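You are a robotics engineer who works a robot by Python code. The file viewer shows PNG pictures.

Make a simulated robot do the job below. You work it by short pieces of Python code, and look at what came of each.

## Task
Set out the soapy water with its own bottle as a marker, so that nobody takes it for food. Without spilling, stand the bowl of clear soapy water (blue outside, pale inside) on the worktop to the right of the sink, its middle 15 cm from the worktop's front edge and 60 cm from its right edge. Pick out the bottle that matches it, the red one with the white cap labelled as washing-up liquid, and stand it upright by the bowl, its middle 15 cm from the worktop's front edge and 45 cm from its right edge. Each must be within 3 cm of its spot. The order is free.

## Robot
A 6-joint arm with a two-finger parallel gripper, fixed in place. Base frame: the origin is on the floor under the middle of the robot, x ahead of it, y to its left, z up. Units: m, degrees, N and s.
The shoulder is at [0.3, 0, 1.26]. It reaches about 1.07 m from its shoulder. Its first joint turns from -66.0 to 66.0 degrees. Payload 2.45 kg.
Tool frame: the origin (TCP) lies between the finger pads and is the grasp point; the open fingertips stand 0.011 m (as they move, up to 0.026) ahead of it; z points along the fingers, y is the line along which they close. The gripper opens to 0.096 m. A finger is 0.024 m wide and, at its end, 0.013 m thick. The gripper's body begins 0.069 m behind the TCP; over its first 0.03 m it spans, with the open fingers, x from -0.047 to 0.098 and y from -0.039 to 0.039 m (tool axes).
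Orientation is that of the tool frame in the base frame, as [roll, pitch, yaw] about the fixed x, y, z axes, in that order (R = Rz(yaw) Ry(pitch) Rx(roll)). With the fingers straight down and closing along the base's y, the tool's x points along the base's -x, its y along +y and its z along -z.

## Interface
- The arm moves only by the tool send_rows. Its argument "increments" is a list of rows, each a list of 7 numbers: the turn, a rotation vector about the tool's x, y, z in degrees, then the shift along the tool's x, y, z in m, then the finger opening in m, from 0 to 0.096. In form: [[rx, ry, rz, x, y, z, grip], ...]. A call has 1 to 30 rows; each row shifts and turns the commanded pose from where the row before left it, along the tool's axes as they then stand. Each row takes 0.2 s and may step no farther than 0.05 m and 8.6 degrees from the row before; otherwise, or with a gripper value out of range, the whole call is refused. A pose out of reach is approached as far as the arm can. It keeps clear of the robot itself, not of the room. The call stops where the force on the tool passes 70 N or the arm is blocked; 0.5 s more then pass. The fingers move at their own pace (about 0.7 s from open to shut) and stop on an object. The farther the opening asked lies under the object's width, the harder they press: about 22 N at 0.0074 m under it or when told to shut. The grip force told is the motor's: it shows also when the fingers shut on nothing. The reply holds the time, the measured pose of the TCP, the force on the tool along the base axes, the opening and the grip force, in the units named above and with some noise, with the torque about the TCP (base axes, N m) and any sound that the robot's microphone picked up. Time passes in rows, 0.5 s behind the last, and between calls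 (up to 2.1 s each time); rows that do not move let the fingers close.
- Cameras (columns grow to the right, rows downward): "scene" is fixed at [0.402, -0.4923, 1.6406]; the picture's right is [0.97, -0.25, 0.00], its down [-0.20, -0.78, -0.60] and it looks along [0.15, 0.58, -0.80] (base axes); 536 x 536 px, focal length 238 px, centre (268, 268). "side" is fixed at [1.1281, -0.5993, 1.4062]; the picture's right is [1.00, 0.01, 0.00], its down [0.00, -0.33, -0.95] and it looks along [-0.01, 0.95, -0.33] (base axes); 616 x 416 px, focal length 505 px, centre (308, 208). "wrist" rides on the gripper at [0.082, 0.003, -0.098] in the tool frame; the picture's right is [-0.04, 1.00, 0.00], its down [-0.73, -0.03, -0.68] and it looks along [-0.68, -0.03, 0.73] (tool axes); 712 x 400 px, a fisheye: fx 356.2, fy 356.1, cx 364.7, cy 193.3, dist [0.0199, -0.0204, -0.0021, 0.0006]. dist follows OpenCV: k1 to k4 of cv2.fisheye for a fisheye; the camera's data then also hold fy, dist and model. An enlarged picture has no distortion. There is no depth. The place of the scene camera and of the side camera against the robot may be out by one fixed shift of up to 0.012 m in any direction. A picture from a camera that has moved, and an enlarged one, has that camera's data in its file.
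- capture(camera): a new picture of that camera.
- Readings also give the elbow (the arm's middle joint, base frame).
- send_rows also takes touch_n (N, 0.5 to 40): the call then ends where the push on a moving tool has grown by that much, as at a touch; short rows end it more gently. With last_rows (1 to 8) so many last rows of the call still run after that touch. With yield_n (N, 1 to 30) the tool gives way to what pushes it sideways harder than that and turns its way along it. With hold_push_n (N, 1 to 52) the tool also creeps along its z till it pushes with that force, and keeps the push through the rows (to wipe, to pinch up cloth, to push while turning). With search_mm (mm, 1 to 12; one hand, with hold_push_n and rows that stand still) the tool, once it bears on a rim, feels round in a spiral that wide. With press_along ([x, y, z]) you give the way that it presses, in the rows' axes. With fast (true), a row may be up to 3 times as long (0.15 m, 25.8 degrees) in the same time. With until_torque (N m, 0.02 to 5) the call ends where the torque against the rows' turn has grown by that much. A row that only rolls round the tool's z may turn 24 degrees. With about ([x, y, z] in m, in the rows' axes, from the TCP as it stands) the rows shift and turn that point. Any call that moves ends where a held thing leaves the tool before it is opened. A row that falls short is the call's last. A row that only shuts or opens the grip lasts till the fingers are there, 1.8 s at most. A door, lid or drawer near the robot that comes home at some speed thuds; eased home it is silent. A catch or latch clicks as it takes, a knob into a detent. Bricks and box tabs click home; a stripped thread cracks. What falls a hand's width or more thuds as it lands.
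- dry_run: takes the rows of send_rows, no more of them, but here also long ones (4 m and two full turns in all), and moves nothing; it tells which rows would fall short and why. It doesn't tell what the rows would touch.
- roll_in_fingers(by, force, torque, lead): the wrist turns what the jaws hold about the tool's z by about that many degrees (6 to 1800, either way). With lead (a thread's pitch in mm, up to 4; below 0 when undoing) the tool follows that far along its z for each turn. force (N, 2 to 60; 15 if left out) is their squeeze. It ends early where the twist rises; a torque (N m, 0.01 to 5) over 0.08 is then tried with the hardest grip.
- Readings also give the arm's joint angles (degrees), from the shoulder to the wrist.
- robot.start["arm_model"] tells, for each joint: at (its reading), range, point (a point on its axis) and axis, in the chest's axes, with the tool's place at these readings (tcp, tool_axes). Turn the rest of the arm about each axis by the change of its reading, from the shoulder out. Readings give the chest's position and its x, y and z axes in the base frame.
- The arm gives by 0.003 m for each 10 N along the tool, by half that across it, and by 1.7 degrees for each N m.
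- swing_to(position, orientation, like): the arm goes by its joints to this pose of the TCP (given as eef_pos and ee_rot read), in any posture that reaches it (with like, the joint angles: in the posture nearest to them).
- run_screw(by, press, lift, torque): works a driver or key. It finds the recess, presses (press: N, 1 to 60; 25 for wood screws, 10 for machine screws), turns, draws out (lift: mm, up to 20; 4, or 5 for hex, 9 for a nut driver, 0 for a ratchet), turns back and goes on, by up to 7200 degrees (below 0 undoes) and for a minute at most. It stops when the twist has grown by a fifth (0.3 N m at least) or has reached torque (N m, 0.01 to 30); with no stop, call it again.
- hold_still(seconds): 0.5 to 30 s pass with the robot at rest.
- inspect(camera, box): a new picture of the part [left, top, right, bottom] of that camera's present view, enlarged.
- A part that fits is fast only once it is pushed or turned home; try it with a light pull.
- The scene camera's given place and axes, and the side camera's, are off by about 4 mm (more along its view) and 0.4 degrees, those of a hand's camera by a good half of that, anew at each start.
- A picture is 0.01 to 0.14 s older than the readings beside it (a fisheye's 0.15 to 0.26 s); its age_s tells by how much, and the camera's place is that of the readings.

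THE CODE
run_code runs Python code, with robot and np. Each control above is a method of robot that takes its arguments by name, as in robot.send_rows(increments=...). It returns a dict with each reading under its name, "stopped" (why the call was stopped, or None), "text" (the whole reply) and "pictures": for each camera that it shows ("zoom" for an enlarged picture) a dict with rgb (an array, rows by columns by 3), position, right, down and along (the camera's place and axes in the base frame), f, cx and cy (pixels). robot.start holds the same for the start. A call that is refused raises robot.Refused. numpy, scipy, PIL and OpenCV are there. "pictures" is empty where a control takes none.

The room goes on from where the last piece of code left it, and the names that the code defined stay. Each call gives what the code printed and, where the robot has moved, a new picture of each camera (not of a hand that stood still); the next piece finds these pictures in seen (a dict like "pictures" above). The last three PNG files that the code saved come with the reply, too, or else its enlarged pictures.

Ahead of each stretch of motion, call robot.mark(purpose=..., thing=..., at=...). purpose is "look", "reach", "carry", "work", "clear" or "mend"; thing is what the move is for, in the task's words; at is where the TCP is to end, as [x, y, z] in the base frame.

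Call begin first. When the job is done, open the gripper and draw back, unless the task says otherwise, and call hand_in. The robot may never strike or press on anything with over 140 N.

Request:
begin()

```text
The code runs in /workdir/runs/start0.
t: 0.0
eef_pos: [1.0189, -0.0715, 0.8835]
ee_rot: [180.0, 0.0, 180.0]
wrist_force: [-0.1, -0.9, -0.9]
ft_torque: [0.03, -0.01, 0.0]
gripper_width: 0.0959
grasp_force: 0.1
joint angles: [5.7, 45.6, 0.0, 69.5, 0.0, -115.0, -5.7]
elbow: [0.6465, -0.032, 0.977]
chest position: [0.3018, 0.0004, 1.2587]
chest axes: [[1.0, 0.0, -0.0021], [0.0, 1.0, 0.0], [0.0021, 0.0, 1.0]]
at 0 s; pictures: scene, wrist, side
```

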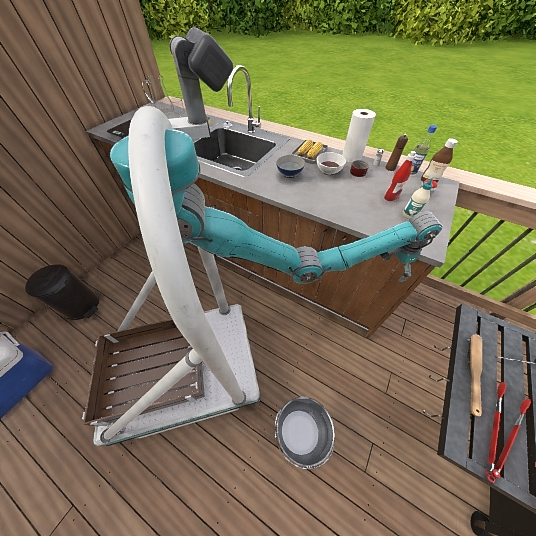

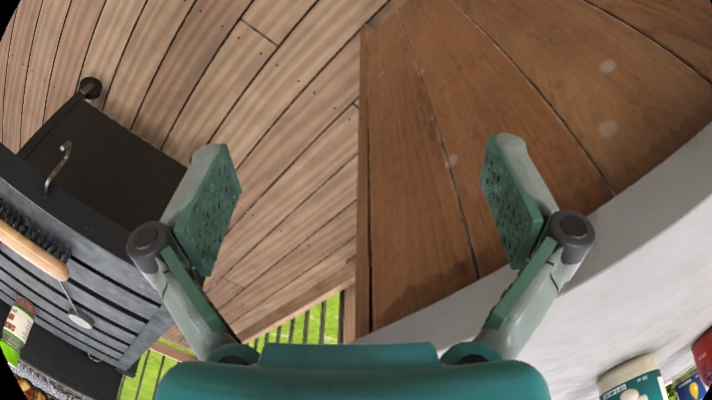

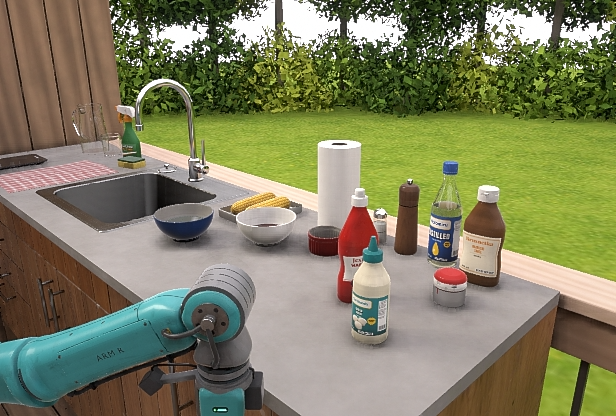

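```python
from PIL import Image
print(robot.start.keys())
print(robot.start['arm_model'])
for k,v in robot.start['pictures'].items():
    print(k,{a:b for a,b in v.items() if a!='rgb'})
r1=robot.inspect(camera='side',box=[300,150,530,360])
r2=robot.inspect(camera='side',box=[130,170,330,290])
r3=robot.inspect(camera='scene',box=[260,95,470,305])
for r in (r1,r2,r3):
    print({a:b for a,b in r['pictures']['zoom'].items() if a!='rgb'}, r['pictures']['zoom']['rgb'].shape)
```

```text
dict_keys(['stopped', 'text', 't', 'eef_pos', 'ee_rot', 'wrist_force', 'ft_torque', 'gripper_width', 'grasp_force', 'joint angles', 'elbow', 'chest position', 'chest axes', 'pictures', 'arm_model'])
{'at': [5.67, 45.57, 0.0, 69.47, 0.0, -114.98, -5.67], 'range': [[-64.0, 64.0], [-84.0, 124.0], [0.0, 0.0], [2.0, 147.0], [-164.0, 164.0], [-115.0, 115.0], [-172.0, 172.0]], 'point': [[-0.0028, 0.0, 0.101], [-0.0026, 0.0, 0.001], [0.0925, -0.0094, -0.0923], [0.343, -0.0342, -0.2806], [0.4741, -0.0473, -0.2641], [0.7159, -0.0713, -0.1499], [0.7161, -0.0713, -0.2199]], 'axis': [[0.0021, 0.0, -1.0], [-0.0988, -0.9951, -0.0002], [0.0, 0.0, 0.0], [-0.0988, -0.9951, -0.0002], [0.9007, -0.0895, 0.4252], [-0.0987, -0.9951, -0.0003], [0.0032, 0.0, -1.0]], 'slides': [False, False, False, False, False, False, False], 'tcp': [0.7166, -0.0713, -0.3715], 'tool_axes': [[-1.0, 0.0, -0.0032], [0.0, 1.0, 0.0], [0.0032, 0.0, -1.0]]}
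scene {'position': array([ 0.402 , -0.4923,  1.6406]), 'right': array([ 0.9671, -0.2545,  0.    ]), 'down': array([-0.2042, -0.7756, -0.5973]), 'along': array([ 0.152 ,  0.5776, -0.8021]), 'f': 238.0, 'cx': 268.0, 'cy': 268.0, 'age_s': 0.103}
wrist {'position': array([ 0.9374, -0.0672,  0.9812]), 'right': array([ 4.020e-02,  9.992e-01, -5.000e-04]), 'down': array([ 0.7339, -0.0291,  0.6787]), 'along': array([ 0.6781, -0.0276, -0.7345]), 'f': 356.2, 'cx': 364.7, 'cy': 193.3, 'fy': 356.1, 'dist': array([ 0.0199, -0.0204, -0.0021,  0.0006]), 'model': 'fisheye', 'age_s': 0.218}
side {'position': array([ 1.1281, -0.5993,  1.4062]), 'right': array([0.9999, 0.0122, 0.    ]), 'down': array([ 0.004 , -0.3264, -0.9452]), 'along': array([-0.0115,  0.9452, -0.3264]), 'f': 505.1, 'cx': 308.0, 'cy': 208.0, 'age_s': 0.121}
{'position': array([ 1.1281, -0.5993,  1.4062]), 'right': array([0.9999, 0.0122, 0.    ]), 'down': array([ 0.004 , -0.3264, -0.9452]), 'along': array([-0.0115,  0.9452, -0.3264]), 'f': 1000.5, 'cx': 96.0, 'cy': 114.9, 'age_s': 0.121} (416, 616, 3)
{'position': array([ 1.1281, -0.5993,  1.4062]), 'right': array([0.9999, 0.0122, 0.    ]), 'down': array([ 0.004 , -0.3264, -0.9452]), 'along': array([-0.0115,  0.9452, -0.3264]), 'f': 1555.6, 'cx': 548.2, 'cy': 140.2, 'age_s': 0.121} (416, 616, 3)
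{'position': array([ 0.402 , -0.4923,  1.6406]), 'right': array([ 0.9671, -0.2545,  0.    ]), 'down': array([-0.2042, -0.7756, -0.5973]), 'along': array([ 0.152 ,  0.5776, -0.8021]), 'f': 607.4, 'cx': 20.4, 'cy': 441.6, 'age_s': 0.103} (536, 536, 3)
at 0 s; pictures: 002_zoom.png, 003_zoom.png, 004_zoom.png
```

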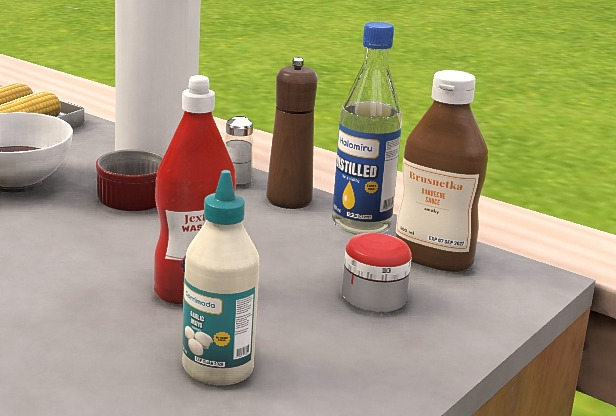

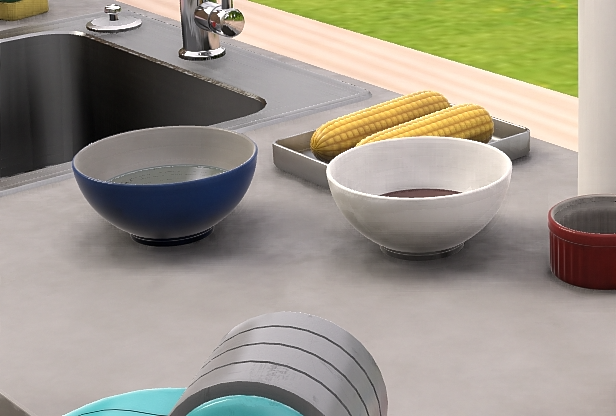

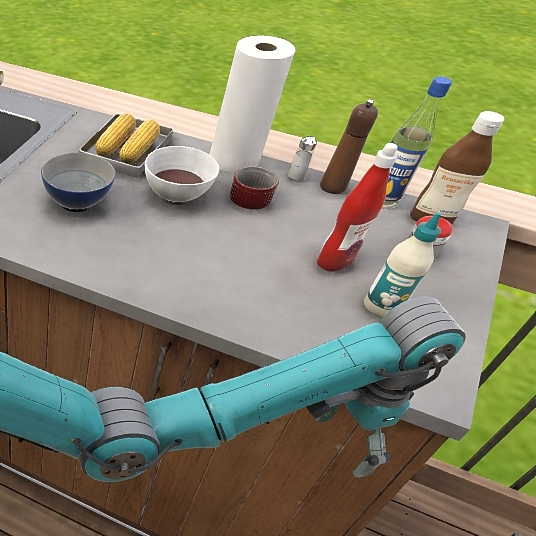

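```python
import cv2
Z={}
def zoom(name,cam,box):
    r=robot.inspect(camera=cam,box=box); Z[name]=r['pictures']['zoom']; return Z[name]
Z['s1']=r1['pictures']['zoom'];Z['s2']=r2['pictures']['zoom'];Z['c1']=r3['pictures']['zoom']
Z['side']=robot.start['pictures']['side'];Z['scene']=robot.start['pictures']['scene'];Z['wrist0']=robot.start['pictures']['wrist']
def ray(p,u,v):
    if p.get('model')=='fisheye':
        K=np.array([[p['f'],0,p['cx']],[0,p['fy'],p['cy']],[0,0,1]])
        x,y=(u-p['cx'])/p['f'],(v-p['cy'])/p['fy']
        td=np.hypot(x,y); k=p['dist']; t=td
        for i in range(30):
            t=t-(t*(1+k[0]*t**2+k[1]*t**4+k[2]*t**6+k[3]*t**8)-td)/(1+3*k[0]*t**2+5*k[1]*t**4+7*k[2]*t**6+9*k[3]*t**8)
        d=np.sin(t)*(x*p['right']+y*p['down'])/max(td,1e-9)+np.cos(t)*p['along']
    else:
        d=(u-p['cx'])/p['f']*p['right']+(v-p['cy'])/p['f']*p['down']+p['along']
    return np.array(p['position']),d/np.linalg.norm(d)
def proj(p,X):
    d=np.array(X)-p['position']
    x,y,z=d@p['right'],d@p['down'],d@p['along']
    if p.get('model')=='fisheye':
        r=np.hypot(x,y); t=np.arctan2(r,z); k=p['dist']
        td=t*(1+k[0]*t**2+k[1]*t**4+k[2]*t**6+k[3]*t**8)
        return np.stack([p['cx']+p['f']*td*x/r,p['cy']+p['fy']*td*y/r],-1)
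    return np.stack([p['cx']+p['f']*x/z,p['cy']+p['f']*y/z],-1)
def tri(*obs):
    A=np.zeros((3,3));b=np.zeros(3);rs=[]
    for p,u,v in obs:
        o,d=ray(Z[p] if isinstance(p,str) else p,u,v);M=np.eye(3)-np.outer(d,d);A+=M;b+=M@o;rs.append((o,M))
    X=np.linalg.solve(A,b)
    return X,[float(np.linalg.norm(M@(X-o))) for o,M in rs]
def onz(p,u,v,z):
    o,d=ray(Z[p] if isinstance(p,str) else p,u,v);return o+d*(z-o[2])/d[2]
np.set_printoptions(precision=4,suppress=True)
zoom('c2','scene',[375,140,465,230])
zoom('c3','scene',[375,200,465,290])
zoom('s3','side',[310,180,440,310])
```

```text
at 0 s; pictures: 005_zoom.png, 006_zoom.png, 007_zoom.png
```

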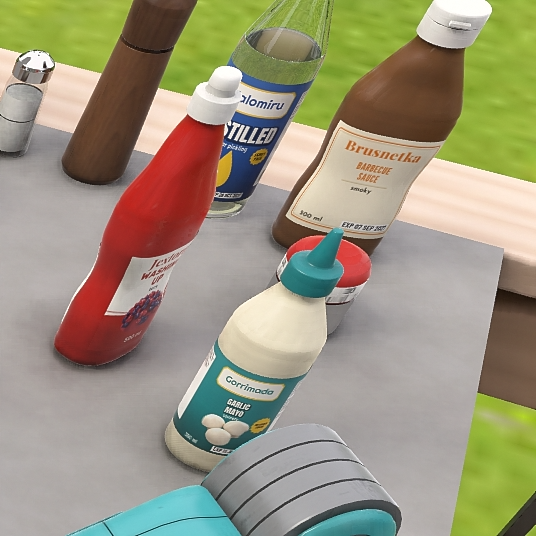

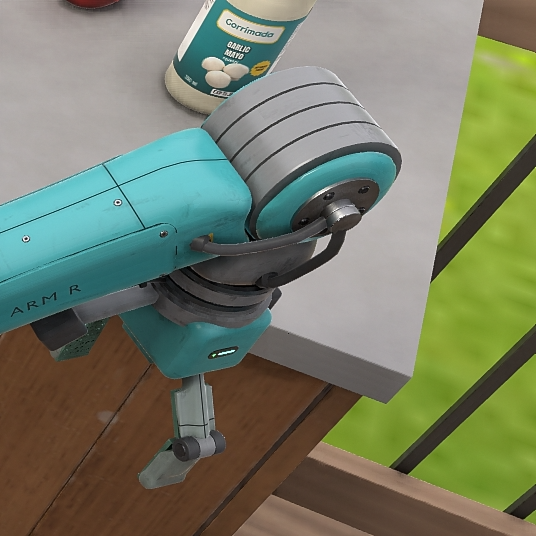

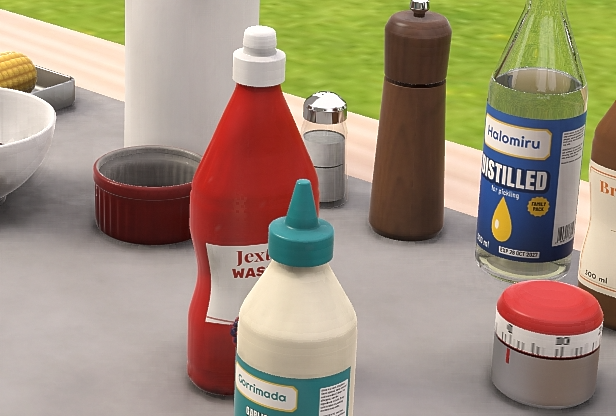

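```python
print('back right corner',tri(('c2',503,249),('s1',595,281)))
print('red top',tri(('c2',227,72),('s3',260,30)))
print('mayo tip',tri(('c2',337,230),('s3',303,180)))
print('pepper knob',tri(('c1',369,101),('s1',298,60)))
print('timer top',tri(('c1',433,226),('s1',378,246)))
print('bbq top',tri(('c1',491,117),('s1',454,76)))
print('vin top',tri(('c1',442,82),('s1',378,26)))
zoom('c4','scene',[265,140,355,200])
zoom('s4','side',[130,190,235,260])
zoom('s5','side',[420,270,616,416])
```

```text
back right corner (array([1.617 , 0.2984, 0.9271]), [0.004278808647758175, 0.004278808647758018])
red top (array([1.2131, 0.2795, 1.1431]), [0.004195787670852086, 0.004195787670851862])
mayo tip (array([1.224 , 0.1459, 1.1053]), [0.0034111083366059913, 0.003411108336606482])
pepper knob (array([1.347 , 0.5051, 1.0974]), [0.005265847661475116, 0.0052658476614750906])
timer top (array([1.3881, 0.2682, 0.9777]), [0.0025378262356485454, 0.0025378262356485475])
bbq top (array([1.4701, 0.3483, 1.1253]), [0.004437917917641704, 0.004437917917641153])
vin top (array([1.4135, 0.4298, 1.1553]), [0.004418366504374333, 0.004418366504374252])
at 0 s; pictures: 008_zoom.png, 009_zoom.png, 010_zoom.png
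```

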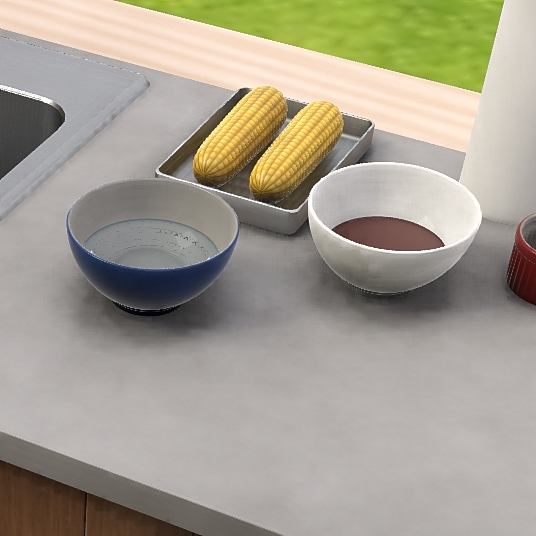

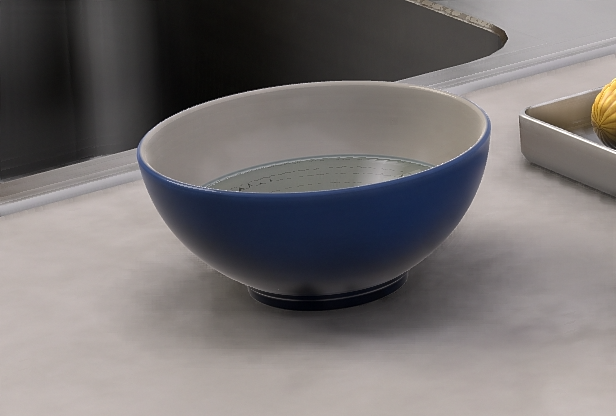

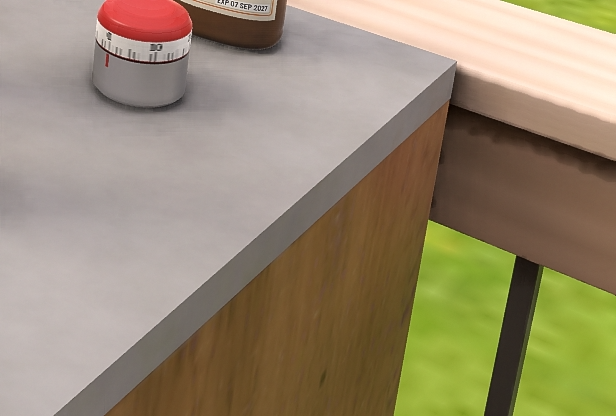

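```python
for z in (0.91,0.92,0.93):
    print('z',z)
    print(' scene FR',onz('c3',410,376,z),'BR',onz('c2',503,249,z),'front',onz('c4',0,431,z),onz('c4',280,535,z),onz('c3',283,328,z))
    print(' side BR',onz('s5',456,62,z),'right edge',onz('s5',54,415,z), 'front',onz('side',0,197,z),onz('side',140,294,z))
    print(' wrist front',onz('wrist0',360,340,z),onz('wrist0',500,269,z),onz('wrist0',620,193,z),onz('wrist0',710,125,z))
Image.fromarray(Z['wrist0']['rgb']).resize((1424,800),Image.LANCZOS).save('w.png')
zoom('s6','side',[0,170,200,330])
Image.fromarray(Z['s6']['rgb']).save('s6.png')
zoom('s7','side',[200,330,340,416])
Image.fromarray(Z['s7']['rgb']).save('s7.png')
```

```text
z 0.91
 scene FR [ 1.2074 -0.1173  0.91  ] BR [1.6542 0.3231 0.91  ] front [0.6363 0.4559 0.91  ] [0.8133 0.2767 0.91  ] [ 1.1529 -0.0609  0.91  ]
 side BR [1.629 0.322 0.91 ] right edge [ 1.2734 -0.0346  0.91  ] front [0.12   0.9338 0.91  ] [0.7785 0.3024 0.91  ]
 wrist front [ 1.0992 -0.076   0.91  ] [ 1.0428 -0.0219  0.91  ] [1.0063 0.0138 0.91  ] [0.9771 0.0449 0.91  ]
z 0.92
 scene FR [ 1.1964 -0.1224  0.92  ] BR [1.637  0.3119 0.92  ] front [0.6331 0.443  0.92  ] [0.8077 0.2661 0.92  ] [ 1.1426 -0.0668  0.92  ]
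 side BR [1.6189 0.3035 0.92  ] right edge [ 1.2705 -0.046   0.92  ] front [0.1403 0.9029 0.92  ] [0.7855 0.2842 0.92  ]
 wrist front [ 1.0765 -0.0748  0.92  ] [ 1.028  -0.0282  0.92  ] [0.9966 0.0025 0.92  ] [0.9715 0.0292 0.92  ]
z 0.93
 scene FR [ 1.1853 -0.1276  0.93  ] BR [1.6199 0.3008 0.93  ] front [0.6299 0.43   0.93  ] [0.8021 0.2556 0.93  ] [ 1.1323 -0.0727  0.93  ]
 side BR [1.6088 0.2849 0.93  ] right edge [ 1.2676 -0.0574  0.93  ] front [0.1606 0.872  0.93  ] [0.7926 0.266  0.93  ]
 wrist front [ 1.0538 -0.0735  0.93  ] [ 1.0132 -0.0346  0.93  ] [ 0.987  -0.0089  0.93  ] [0.9659 0.0134 0.93  ]
at 0 s; pictures: w.png, s6.png, s7.png
```

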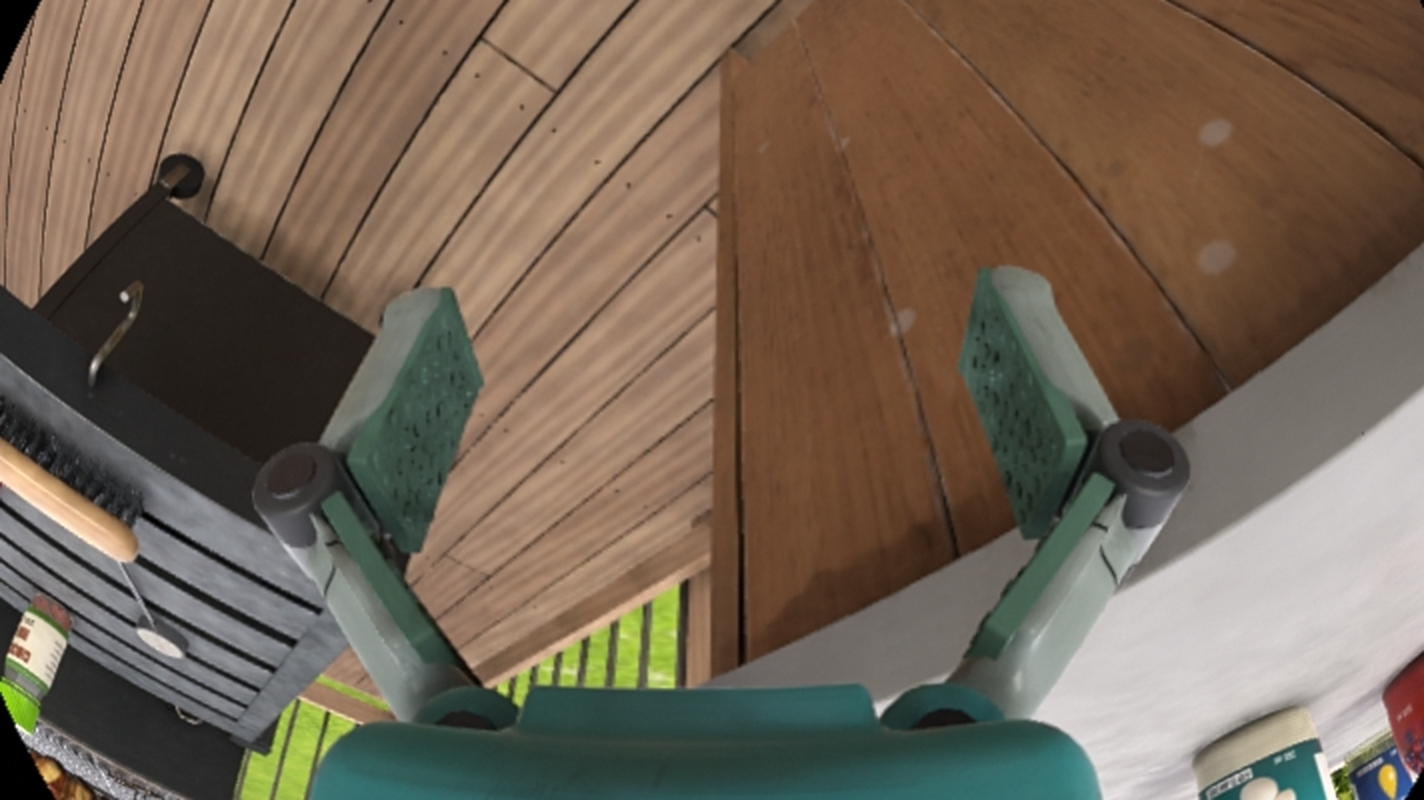

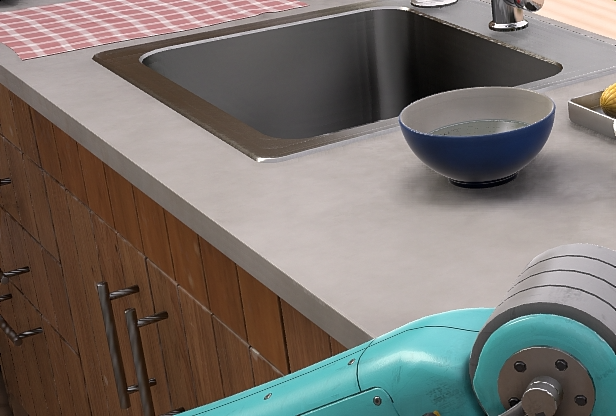

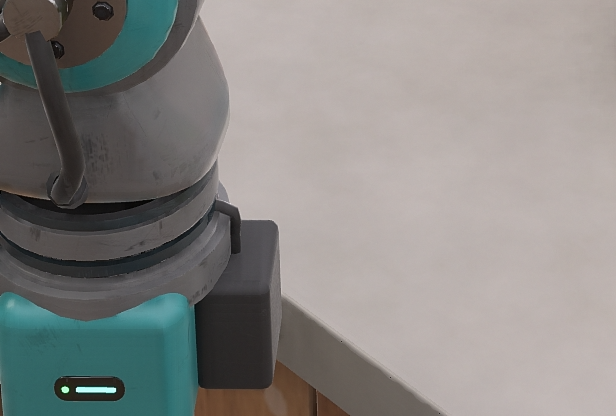

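```python
a=np.array([1,1,0])/2**.5; b=np.array([-1,1,0])/2**.5
def ab(X): return np.array([X@a,X@b])
for z in (0.91,0.92,0.93,0.94):
    print('z',z)
    print(' scene FR',ab(onz('c3',410,376,z)),'BR',ab(onz('c2',503,249,z)),'front',ab(onz('c4',0,431,z)),ab(onz('c4',280,535,z)),ab(onz('c3',283,328,z)))
    print(' side BR',ab(onz('s5',456,62,z)),'right edge',ab(onz('s5',54,415,z)), 'front',ab(onz('s6',0,65,z)),ab(onz('s6',372,337,z)),ab(onz('s7',283,295,z)),ab(onz('s7',445,415,z)))
    print(' wrist front',ab(onz('wrist0',561,295,z)),ab(onz('wrist0',650,241,z)),ab(onz('wrist0',711,192,z)))
print(robot.start['text'])
r=robot.inspect(camera='wrist',box=[540,110,712,400]); Z['w1']=r['pictures']['zoom']
print({a:b for a,b in Z['w1'].items() if a!='rgb'})
```

```text
z 0.91
 scene FR [ 0.7708 -0.9367] BR [ 1.3981 -0.9412] front [ 0.7723 -0.1275] [ 0.7707 -0.3795] [ 0.7722 -0.8582]
 side BR [ 1.3796 -0.9242] right edge [ 0.876 -0.925] front [0.7512 0.5993] [ 0.7578 -0.3621] [ 0.76   -0.7333] [ 0.7601 -0.8122]
 wrist front [ 0.7662 -0.7447] [ 0.7659 -0.6978] [ 0.7634 -0.6622]
z 0.92
 scene FR [ 0.7594 -0.9325] BR [ 1.3781 -0.937 ] front [ 0.7609 -0.1344] [ 0.7593 -0.3829] [ 0.7607 -0.8551]
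 side BR [ 1.3593 -0.9302] right edge [ 0.8658 -0.9309] front [0.7436 0.5626] [ 0.7501 -0.3795] [ 0.7523 -0.7432] [ 0.7524 -0.8205]
 wrist front [ 0.745  -0.7399] [ 0.7447 -0.6996] [ 0.7426 -0.669 ]
z 0.93
 scene FR [ 0.748  -0.9284] BR [ 1.3581 -0.9328] front [ 0.7494 -0.1414] [ 0.7479 -0.3864] [ 0.7493 -0.852 ]
 side BR [ 1.339  -0.9362] right edge [ 0.8557 -0.9369] front [0.736  0.5259] [ 0.7424 -0.3968] [ 0.7445 -0.753 ] [ 0.7446 -0.8287]
 wrist front [ 0.7238 -0.7351] [ 0.7236 -0.7013] [ 0.7218 -0.6757]
z 0.94
 scene FR [ 0.7365 -0.9242] BR [ 1.3381 -0.9286] front [ 0.738  -0.1483] [ 0.7365 -0.3899] [ 0.7378 -0.849 ]
 side BR [ 1.3188 -0.9421] right edge [ 0.8456 -0.9429] front [0.7284 0.4892] [ 0.7346 -0.4141] [ 0.7367 -0.7628] [ 0.7368 -0.837 ]
 wrist front [ 0.7026 -0.7302] [ 0.7024 -0.7031] [ 0.701  -0.6825]
t: 0.0
eef_pos: [1.0189, -0.0715, 0.8835]
ee_rot: [180.0, 0.0, 180.0]
wrist_force: [-0.1, -0.9, -0.9]
ft_torque: [0.03, -0.01, 0.0]
gripper_width: 0.0959
grasp_force: 0.1
joint angles: [5.7, 45.6, 0.0, 69.5, 0.0, -115.0, -5.7]
elbow: [0.6465, -0.032, 0.977]
chest position: [0.3018, 0.0004, 1.2587]
chest axes: [[1.0, 0.0, -0.0021], [0.0, 1.0, 0.0], [0.0021, 0.0, 1.0]]
{'position': array([ 0.9374, -0.0672,  0.9812]), 'right': array([ 0.0402,  0.9992, -0.0005]), 'down': array([ 0.7339, -0.0291,  0.6787]), 'along': array([ 0.6781, -0.0276, -0.7345]), 'f': 283.5, 'cx': 104.0, 'cy': 104.0, 'age_s': 0.218}
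at 0 s; pictures: 013_zoom.png
```

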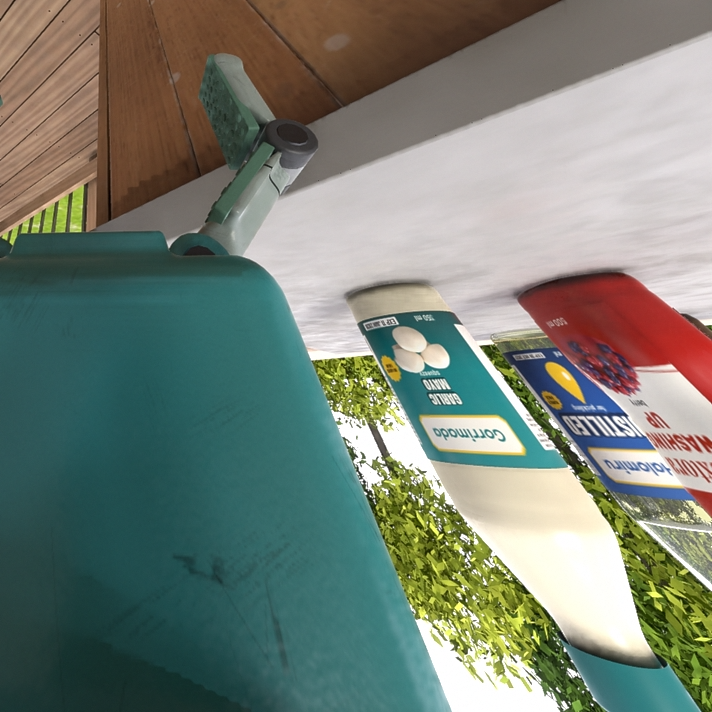

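```python
from scipy.optimize import least_squares
def xyz(A,B,z): return A*a+B*b+np.array([0,0,z])
rim_s=[(138,155),(150,133),(200,104),(260,87),(340,80),(420,86),(475,104),(491,126),(480,148),(440,171),(380,187),(300,195),(220,193),(170,181)]
rim_c=[(66,220),(75,200),(100,185),(140,178),(190,184),(225,202),(240,228),(228,253),(195,268),(160,272),(115,267),(80,248)]
def circ(P):
    P=np.array(P)[:,:2];f=least_squares(lambda q:np.hypot(*(P-q[:2]).T)-q[2],[*P.mean(0),.07]);return f.x,np.abs(f.fun).max()
for z in (0.97,0.98,0.99,1.0):
    print(z,circ([onz('s4',*p,z) for p in rim_s]),circ([onz('c4',*p,z) for p in rim_c]))
foot_s=[(250,294),(270,305),(310,311),(350,307),(385,297),(406,280)]
foot_c=[(114,305),(128,313),(148,316),(168,313),(180,306)]
for z in (0.915,0.92,0.925):
    print(z,circ([onz('s4',*p,z) for p in foot_s]),circ([onz('c4',*p,z) for p in foot_c]))
zoom('c5','scene',[270,147,310,187])
zoom('c6','scene',[376,148,432,204])
zoom('s8','side',[325,240,400,315])
```

```text
0.97 (array([0.7938, 0.6239, 0.0759]), np.float64(0.0023980352867324084)) (array([0.8192, 0.6274, 0.0771]), np.float64(0.0012280551256016181))
0.98 (array([0.8014, 0.5958, 0.0741]), np.float64(0.002343059695361596)) (array([0.813 , 0.6107, 0.076 ]), np.float64(0.001209742344032913))
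0.99 (array([0.8091, 0.5678, 0.0724]), np.float64(0.0022880841033124377)) (array([0.8067, 0.594 , 0.0748]), np.float64(0.0011914295631562793))
1.0 (array([0.8168, 0.5397, 0.0707]), np.float64(0.00223310851191956)) (array([0.8005, 0.5773, 0.0737]), np.float64(0.0011731167823531702))
0.915 (array([0.8025, 0.59  , 0.0337]), np.float64(0.0004839506903359103)) (array([0.8115, 0.6078, 0.0347]), np.float64(0.00018764631831946071))
0.92 (array([0.8058, 0.5779, 0.0333]), np.float64(0.0004790244820966627)) (array([0.8086, 0.6002, 0.0345]), np.float64(0.00018635327597096157))
0.925 (array([0.8091, 0.5658, 0.033 ]), np.float64(0.000474098273974731)) (array([0.8058, 0.5926, 0.0343]), np.float64(0.00018506023343108774))
at 0 s; pictures: 014_zoom.png, 015_zoom.png, 016_zoom.png
```

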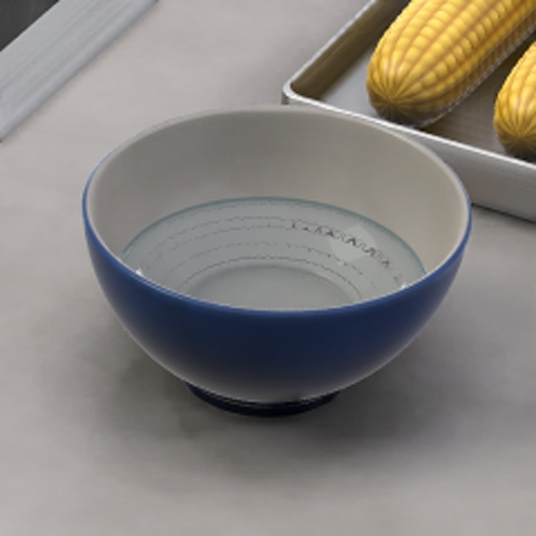

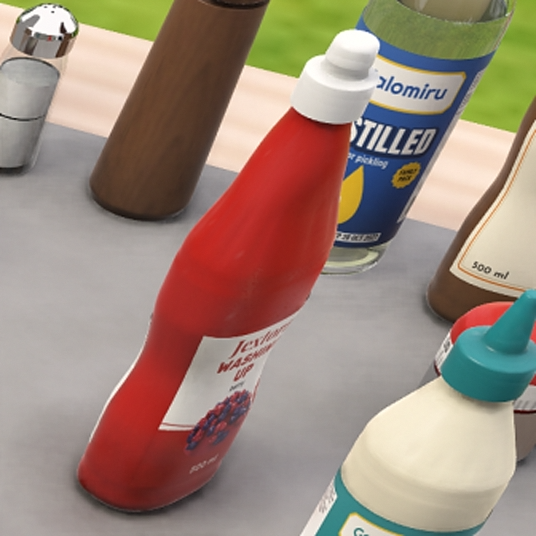

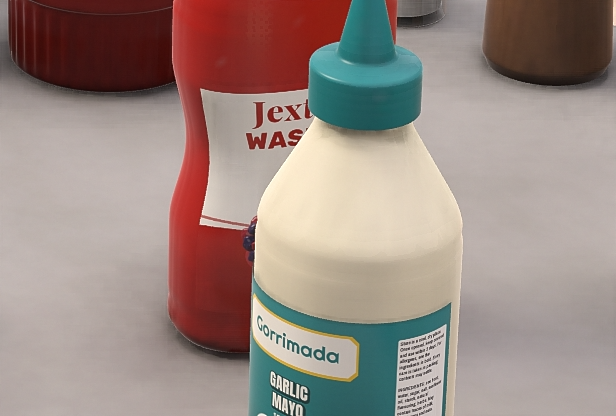

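```python
from scipy.spatial.transform import Rotation as Rot, Slerp
AM=robot.start['arm_model'];CP=np.array(robot.start['chest position']);CA=np.array(robot.start['chest axes']).T
def fk(q,allp=False):
    R=np.eye(3);t=np.zeros(3);pts=[]
    for i in range(7):
        ax=np.array(AM['axis'][i]);p=np.array(AM['point'][i])
        pts.append(CP+CA@(R@p+t))
        if np.linalg.norm(ax)<.5: continue
        Ri=Rot.from_rotvec(ax/np.linalg.norm(ax)*np.radians(q[i]-AM['at'][i])).as_matrix()
        t=t+R@(p-Ri@p);R=R@Ri
    P=CP+CA@(R@np.array(AM['tcp'])+t);RR=CA@R@np.array(AM['tool_axes']).T
    return (P,RR,pts) if allp else (P,RR)
idx=[0,1,3,4,5,6]
def ik(P,R,q0):
    def f(x):
        q=np.zeros(7);q[idx]=x;p,r=fk(q);return np.r_[(p-P)*5,Rot.from_matrix(r@R.T).as_rotvec()]
    s=least_squares(f,np.array(q0,float)[idx]);q=np.zeros(7);q[idx]=s.x;return q,np.abs(s.fun).max()
q0=robot.start['joint angles'];print(fk(q0))
print('bottle foot scene');
for p in [(78,478),(85,495),(110,510),(140,513),(170,507),(200,490),(218,470)]: print(onz('c6',*p,0.924))
print('side')
for p in [(168,315),(178,334),(205,349),(245,353)]: print(onz('s8',*p,0.92))
print('label corners')
print(tri(('c6',203,336),('s8',201,89)),tri(('c6',159,430),('s8',200,224)))
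for p in [(517,296),(628,274)]:
    o,d=ray(Z['w1'],*p);print(o,d,np.degrees(np.arctan2(d[1],d[0])))
# bowl profile from the side silhouette
def prof(p,pts,c):
    out=[]
    for u,v in pts:
        o,d=ray(Z[p],u,v);s=((np.array(c)-o[:2])@d[:2])/(d[:2]@d[:2]);X=o+s*d;out.append((np.hypot(*(X[:2]-c)),X[2]))
    return np.array(out)
wat_c=[(122,258),(150,227),(200,205),(260,197),(320,204),(380,228),(425,270)]
for z in (0.945,0.95,0.955,0.96,0.965): print(z,circ([onz('c5',*p,z) for p in wat_c]))
rim_c5=[(82,208),(100,163),(160,122),(260,105),(350,114),(430,152),(472,215),(440,272),(370,303),(280,313),(190,300),(115,262)]
print(circ([onz('c5',*p,.987) for p in rim_c5]))
```

```text
(array([ 1.0177, -0.0713,  0.8863]), array([[-1.    , -0.    ,  0.0018],
       [-0.    ,  1.    , -0.0001],
       [-0.0018, -0.0001, -1.    ]]))
bottle foot scene
[1.1848 0.2878 0.924 ]
[1.1809 0.2748 0.924 ]
[1.1866 0.2611 0.924 ]
[1.1997 0.2553 0.924 ]
[1.2166 0.2556 0.924 ]
[1.2387 0.2637 0.924 ]
[1.2565 0.2756 0.924 ]
side
[1.1746 0.2777 0.92  ]
[1.1775 0.2643 0.92  ]
[1.1863 0.2541 0.92  ]
[1.1999 0.2515 0.92  ]
label corners
(array([1.1839, 0.2541, 1.022 ]), [0.003951948409963437, 0.00395194840996327]) (array([1.1846, 0.2533, 0.9721]), [0.0036125450496807517, 0.003612545049680693])
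[ 0.9374 -0.0672  0.9812] [ 0.6519  0.7442 -0.1456] 48.78140333738797
[ 0.9374 -0.0672  0.9812] [ 0.5456  0.8244 -0.1503] 56.50219051961845
0.945 (array([0.8164, 0.6186, 0.0612]), np.float64(0.0012182411549301747))
0.95 (array([0.8135, 0.6106, 0.0608]), np.float64(0.0012094843897414859))
0.955 (array([0.8105, 0.6026, 0.0603]), np.float64(0.0012007276246821588))
0.96 (array([0.8075, 0.5946, 0.0599]), np.float64(0.0011919708595884912))
0.965 (array([0.8045, 0.5866, 0.0594]), np.float64(0.0011832140942787533))
(array([0.8094, 0.6007, 0.074 ]), np.float64(0.0010243024032209336))
at 0 s; pictures: none, as the robot has not moved
```

```python
from scipy.interpolate import CubicSpline, PchipInterpolator
from scipy.spatial.transform import RotationSpline
last=robot.start
def pose(r=None):
    r=r or last
    return np.array(r['eef_pos']),Rot.from_euler('xyz',r['ee_rot'],degrees=True).as_matrix()
def Rside(az,th):  # fingers toward azimuth az, th below level; camera underneath
    az,th=np.radians([az,th]);z=np.array([np.cos(az)*np.cos(th),np.sin(az)*np.cos(th),-np.sin(th)]);y=np.array([-np.sin(az),np.cos(az),0])
    return np.c_[np.cross(y,z),y,z]
def rows_from(P,R,G):
    out=[]
    for i in range(1,len(P)):
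        out.append([*np.degrees(Rot.from_matrix(R[i-1].T@R[i]).as_rotvec()),*(R[i-1].T@(P[i]-P[i-1])),G[i]])
    return [[float(x) for x in r] for r in out]
def ease(n):
    t=np.linspace(0,1,n+1);return t*t*(3-2*t)
def bez(C,s):
    from math import comb
    C=np.array(C,float);n=len(C)-1
    return sum(comb(n,i)*((1-s)**(n-i)*s**i)[:,None]*C[i] for i in range(n+1))
def slerp(R0,R1,s): return Slerp([0,1],Rot.from_matrix([R0,R1]))(np.clip(s,0,1)).as_matrix()
HP=np.array([[sx*.012,sy*.062,.012] for sx in(-1,1) for sy in(-1,1)]+[[sx*.02,sy*.075,-.035] for sx in(-1,1) for sy in(-1,1)]+[[.1,sy*.039,-.07] for sy in(-1,1)]+[[.12,sy*.03,-.12] for sy in(-1,1)]+[[-.06,sy*.039,-.07] for sy in(-1,1)])
def check(P,R,every=1):
    q=np.array(last['joint angles'])
    for i,(p,r) in enumerate(zip(P,R)):
        q,e=ik(p,r,q);H=p+HP@r.T
        cl=np.min(np.hypot(np.maximum(.745-H@a,0),np.maximum(H[:,2]-.922,0)))
        el=fk(q,True)[2][3]
        if i%every==0 or i==len(P)-1: print(i,p,np.round(q[idx],1),'clear %.3f'%cl,'elbow a,z %.2f %.2f'%(el@a,el[2]))
p0,R0=pose()
BC=np.array([1.215,0.279])
u=np.array([np.cos(np.radians(21)),np.sin(np.radians(21)),0])
pre=np.r_[BC,1.055]-0.125*u
s=ease(18)
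P=bez([p0,p0+[0.0,-0.005,0.16],pre-0.07*u+[0,-0.03,0.03],pre],s)
R=slerp(R0,Rside(21,30),1-(1-s)**1.3)
check(P,R)
rows=rows_from(P,R,np.linspace(.096,.085,len(P))*0+.096)
print(np.abs(np.linalg.norm(np.array(rows)[:,:3],axis=1)).max(),np.linalg.norm(np.array(rows)[:,3:6],axis=1).max())
print(robot.dry_run(increments=rows)['text'])
```

```text
0 [ 1.0189 -0.0715  0.8835] [   5.7   45.7   68.9   -0.  -114.6   -5.7] clear 0.008 elbow a,z 0.43 0.98
1 [ 1.0189 -0.0716  0.8878] [   5.8   45.5   69.9    0.2 -114.7   -5.9] clear 0.009 elbow a,z 0.43 0.98
2 [ 1.019  -0.0711  0.8995] [   5.9   45.1   72.4    0.8 -115.    -6.4] clear 0.017 elbow a,z 0.43 0.97
3 [ 1.0191 -0.0685  0.9171] [   6.    44.6   76.1    1.9 -115.2   -6.9] clear 0.021 elbow a,z 0.43 0.97
4 [ 1.0196 -0.0619  0.9385] [   5.8   44.    80.4    3.3 -115.1   -7.3] clear 0.018 elbow a,z 0.43 0.97
5 [ 1.0206 -0.0496  0.9617] [   5.3   43.3   84.9    4.8 -114.5   -7.3] clear 0.034 elbow a,z 0.43 0.96
6 [ 1.0224 -0.0309  0.9849] [   4.3   42.7   89.2    6.4 -113.2   -7. ] clear 0.051 elbow a,z 0.43 0.96
7 [ 1.0251 -0.0057  1.0064] [   2.7   42.1   93.1    7.6 -111.1   -6.4] clear 0.072 elbow a,z 0.43 0.96
8 [1.0289 0.0248 1.0253] [   0.5   41.4   96.2    8.4 -108.    -5.6] clear 0.090 elbow a,z 0.44 0.95
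9 [1.0341 0.0588 1.0405] [  -2.1   40.7   98.4    8.5 -104.    -4.9] clear 0.099 elbow a,z 0.45 0.95
10 [1.0406 0.0941 1.0518] [ -4.8  40.1  99.5   8.2 -99.3  -4.4] clear 0.110 elbow a,z 0.45 0.95
11 [1.0484 0.1282 1.0592] [ -7.5  39.5  99.7   7.6 -94.1  -4.1] clear 0.116 elbow a,z 0.46 0.94
12 [1.0572 0.159  1.0631] [ -9.8  39.1  99.    6.9 -88.7  -4. ] clear 0.109 elbow a,z 0.47 0.94
13 [1.0665 0.1847 1.064 ] [-11.7  38.9  97.6   6.3 -83.6  -4. ] clear 0.103 elbow a,z 0.47 0.94
14 [1.0759 0.2047 1.0628] [-13.1  38.8  95.9   5.9 -79.   -4.2] clear 0.097 elbow a,z 0.48 0.94
15 [1.0846 0.2188 1.0605] [-14.   38.9  94.1   5.7 -75.2  -4.5] clear 0.091 elbow a,z 0.48 0.94
16 [1.0918 0.2278 1.0578] [-14.6  39.1  92.5   5.6 -72.5  -4.8] clear 0.086 elbow a,z 0.48 0.94
17 [1.0966 0.2327 1.0558] [-14.8  39.3  91.4   5.6 -71.   -4.9] clear 0.082 elbow a,z 0.48 0.94
18 [1.0983 0.2342 1.055 ] [-14.9  39.4  91.    5.6 -70.6  -4.9] clear 0.081 elbow a,z 0.48 0.94
5.77388183845205 0.03766712773830889
every row is in reach
at 0 s; pictures: scene, wrist, side
```

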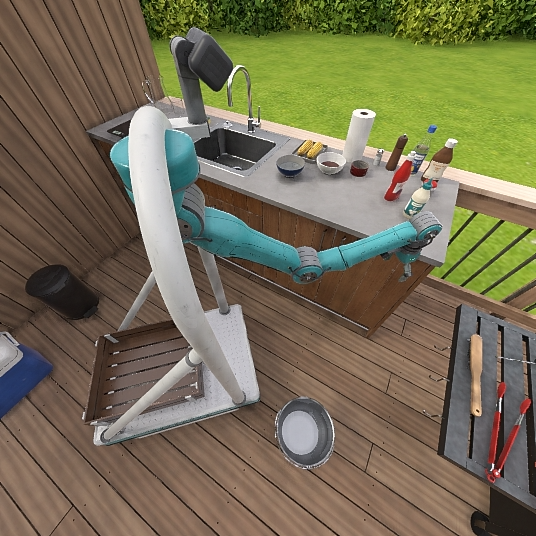

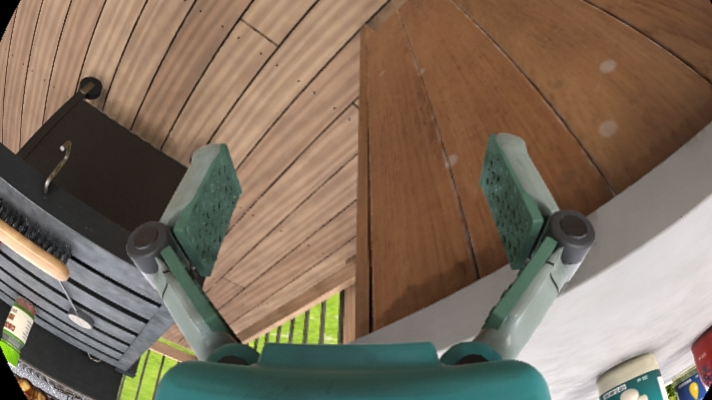

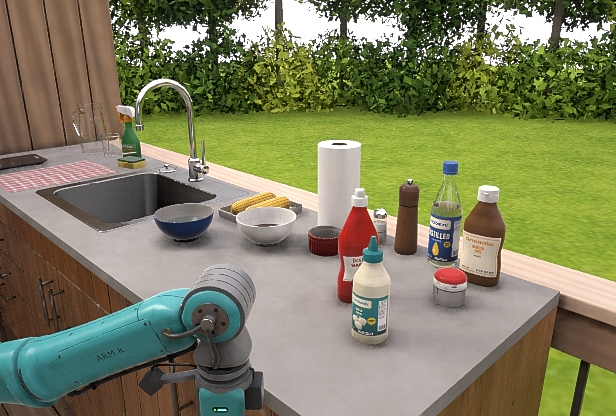

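```python
P=bez([p0,p0+[-0.005,-0.025,0.17],pre-0.07*u+[0,-0.03,0.03],pre],s)
R=slerp(R0,Rside(21,30),1-(1-s)**1.45)
check(P[:8],R[:8])
def go(P,R,G,**kw):
    global last,cmd
    if np.isscalar(G): G=np.full(len(P),G)
    last=robot.send_rows(increments=rows_from(P,R,G),**kw);cmd=(P[-1].copy(),R[-1].copy());print(last['text']);print('aim',P[-1],Rot.from_matrix(R[-1]).as_euler('xyz',degrees=True));return last
robot.mark(purpose='reach',thing='red bottle of washing-up liquid',at=[float(x) for x in pre])
go(P,R,.096);
```

```text
0 [ 1.0189 -0.0715  0.8835] [   5.7   45.7   68.9   -0.  -114.6   -5.7] clear 0.008 elbow a,z 0.43 0.98
1 [ 1.0188 -0.0721  0.888 ] [   5.8   45.5   70.     0.2 -114.7   -6. ] clear 0.009 elbow a,z 0.43 0.98
2 [ 1.0185 -0.073   0.9005] [   6.1   45.    72.9    1.  -115.    -6.6] clear 0.019 elbow a,z 0.43 0.97
3 [ 1.0182 -0.0723  0.919 ] [   6.4   44.3   76.9    2.1 -115.1   -7.4] clear 0.024 elbow a,z 0.42 0.97
4 [ 1.0182 -0.0676  0.9414] [   6.5   43.6   81.6    3.8 -114.9   -8. ] clear 0.024 elbow a,z 0.42 0.97
5 [ 1.0188 -0.0571  0.9654] [   6.1   42.8   86.3    5.6 -114.1   -8.2] clear 0.040 elbow a,z 0.42 0.96
6 [ 1.0202 -0.0394  0.9891] [   5.3   42.1   90.9    7.4 -112.6   -8. ] clear 0.057 elbow a,z 0.42 0.96
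7 [ 1.0229 -0.0146  1.0109] [   3.7   41.3   94.8    8.8 -110.1   -7.4] clear 0.076 elbow a,z 0.43 0.95
t: 4.8
eef_pos: [1.0996, 0.2354, 1.0565]
ee_rot: [-179.7, 59.8, -159.2]
wrist_force: [-0.7, -0.2, -0.3]
ft_torque: [0.04, 0.02, -0.02]
gripper_width: 0.0959
grasp_force: 0.0
joint angles: [-15.1, 39.5, 0.0, 91.4, 5.1, -71.2, -4.6]
elbow: [0.6047, 0.081, 0.9458]
joints allow a turn about the tool's z of: [170.0, -160.0]
chest position: [0.3017, 0.0009, 1.2587]
chest axes: [[1.0, 0.0, -0.002], [0.0, 1.0, -0.0004], [0.002, 0.0004, 1.0]]
aim [1.0983 0.2342 1.055 ] [ 180.   60. -159.]
at 5 s; pictures: scene, wrist, side
```

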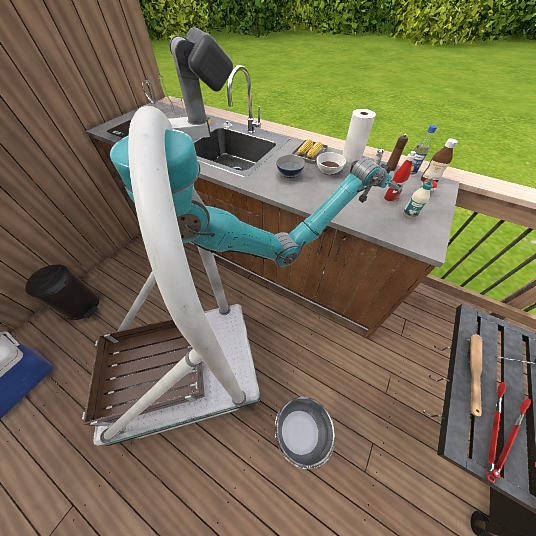

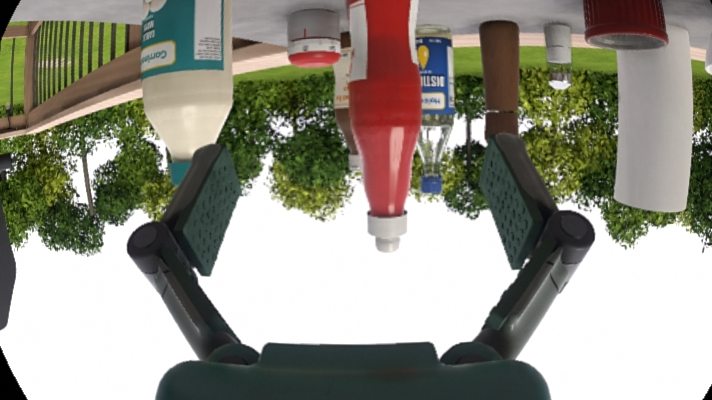

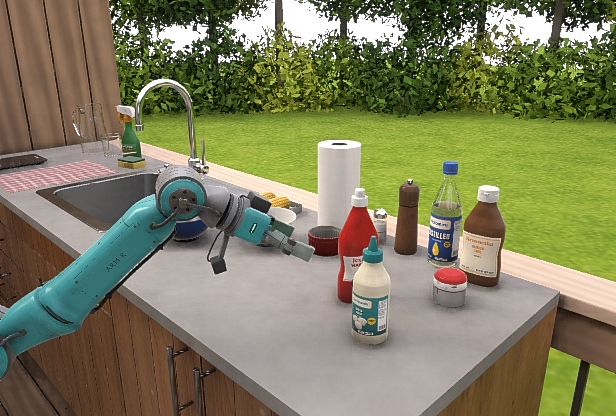

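```python
Z['wrist1']=seen['wrist'];pose1=pose()
zoom('w2','wrist',[250,0,520,270])
zoom('s9','side',[190,180,340,280])
zoom('w3','wrist',[100,0,620,300])
for k in('w2','w3'):print({a:b for a,b in Z[k].items() if a!='rgb'})
```

```text
{'position': array([0.9805, 0.1948, 1.0351]), 'right': array([-0.3361,  0.9413,  0.0332]), 'down': array([-0.1946, -0.1038,  0.9754]), 'along': array([0.9215, 0.3213, 0.2181]), 'f': 799.2, 'cx': 296.2, 'cy': 521.3, 'age_s': 0.206}
{'position': array([0.9805, 0.1948, 1.0351]), 'right': array([-0.3361,  0.9413,  0.0332]), 'down': array([-0.1946, -0.1038,  0.9754]), 'along': array([0.9215, 0.3213, 0.2181]), 'f': 346.1, 'cx': 366.2, 'cy': 423.3, 'age_s': 0.206}
at 5 s; pictures: 021_zoom.png, 022_zoom.png, 023_zoom.png
```

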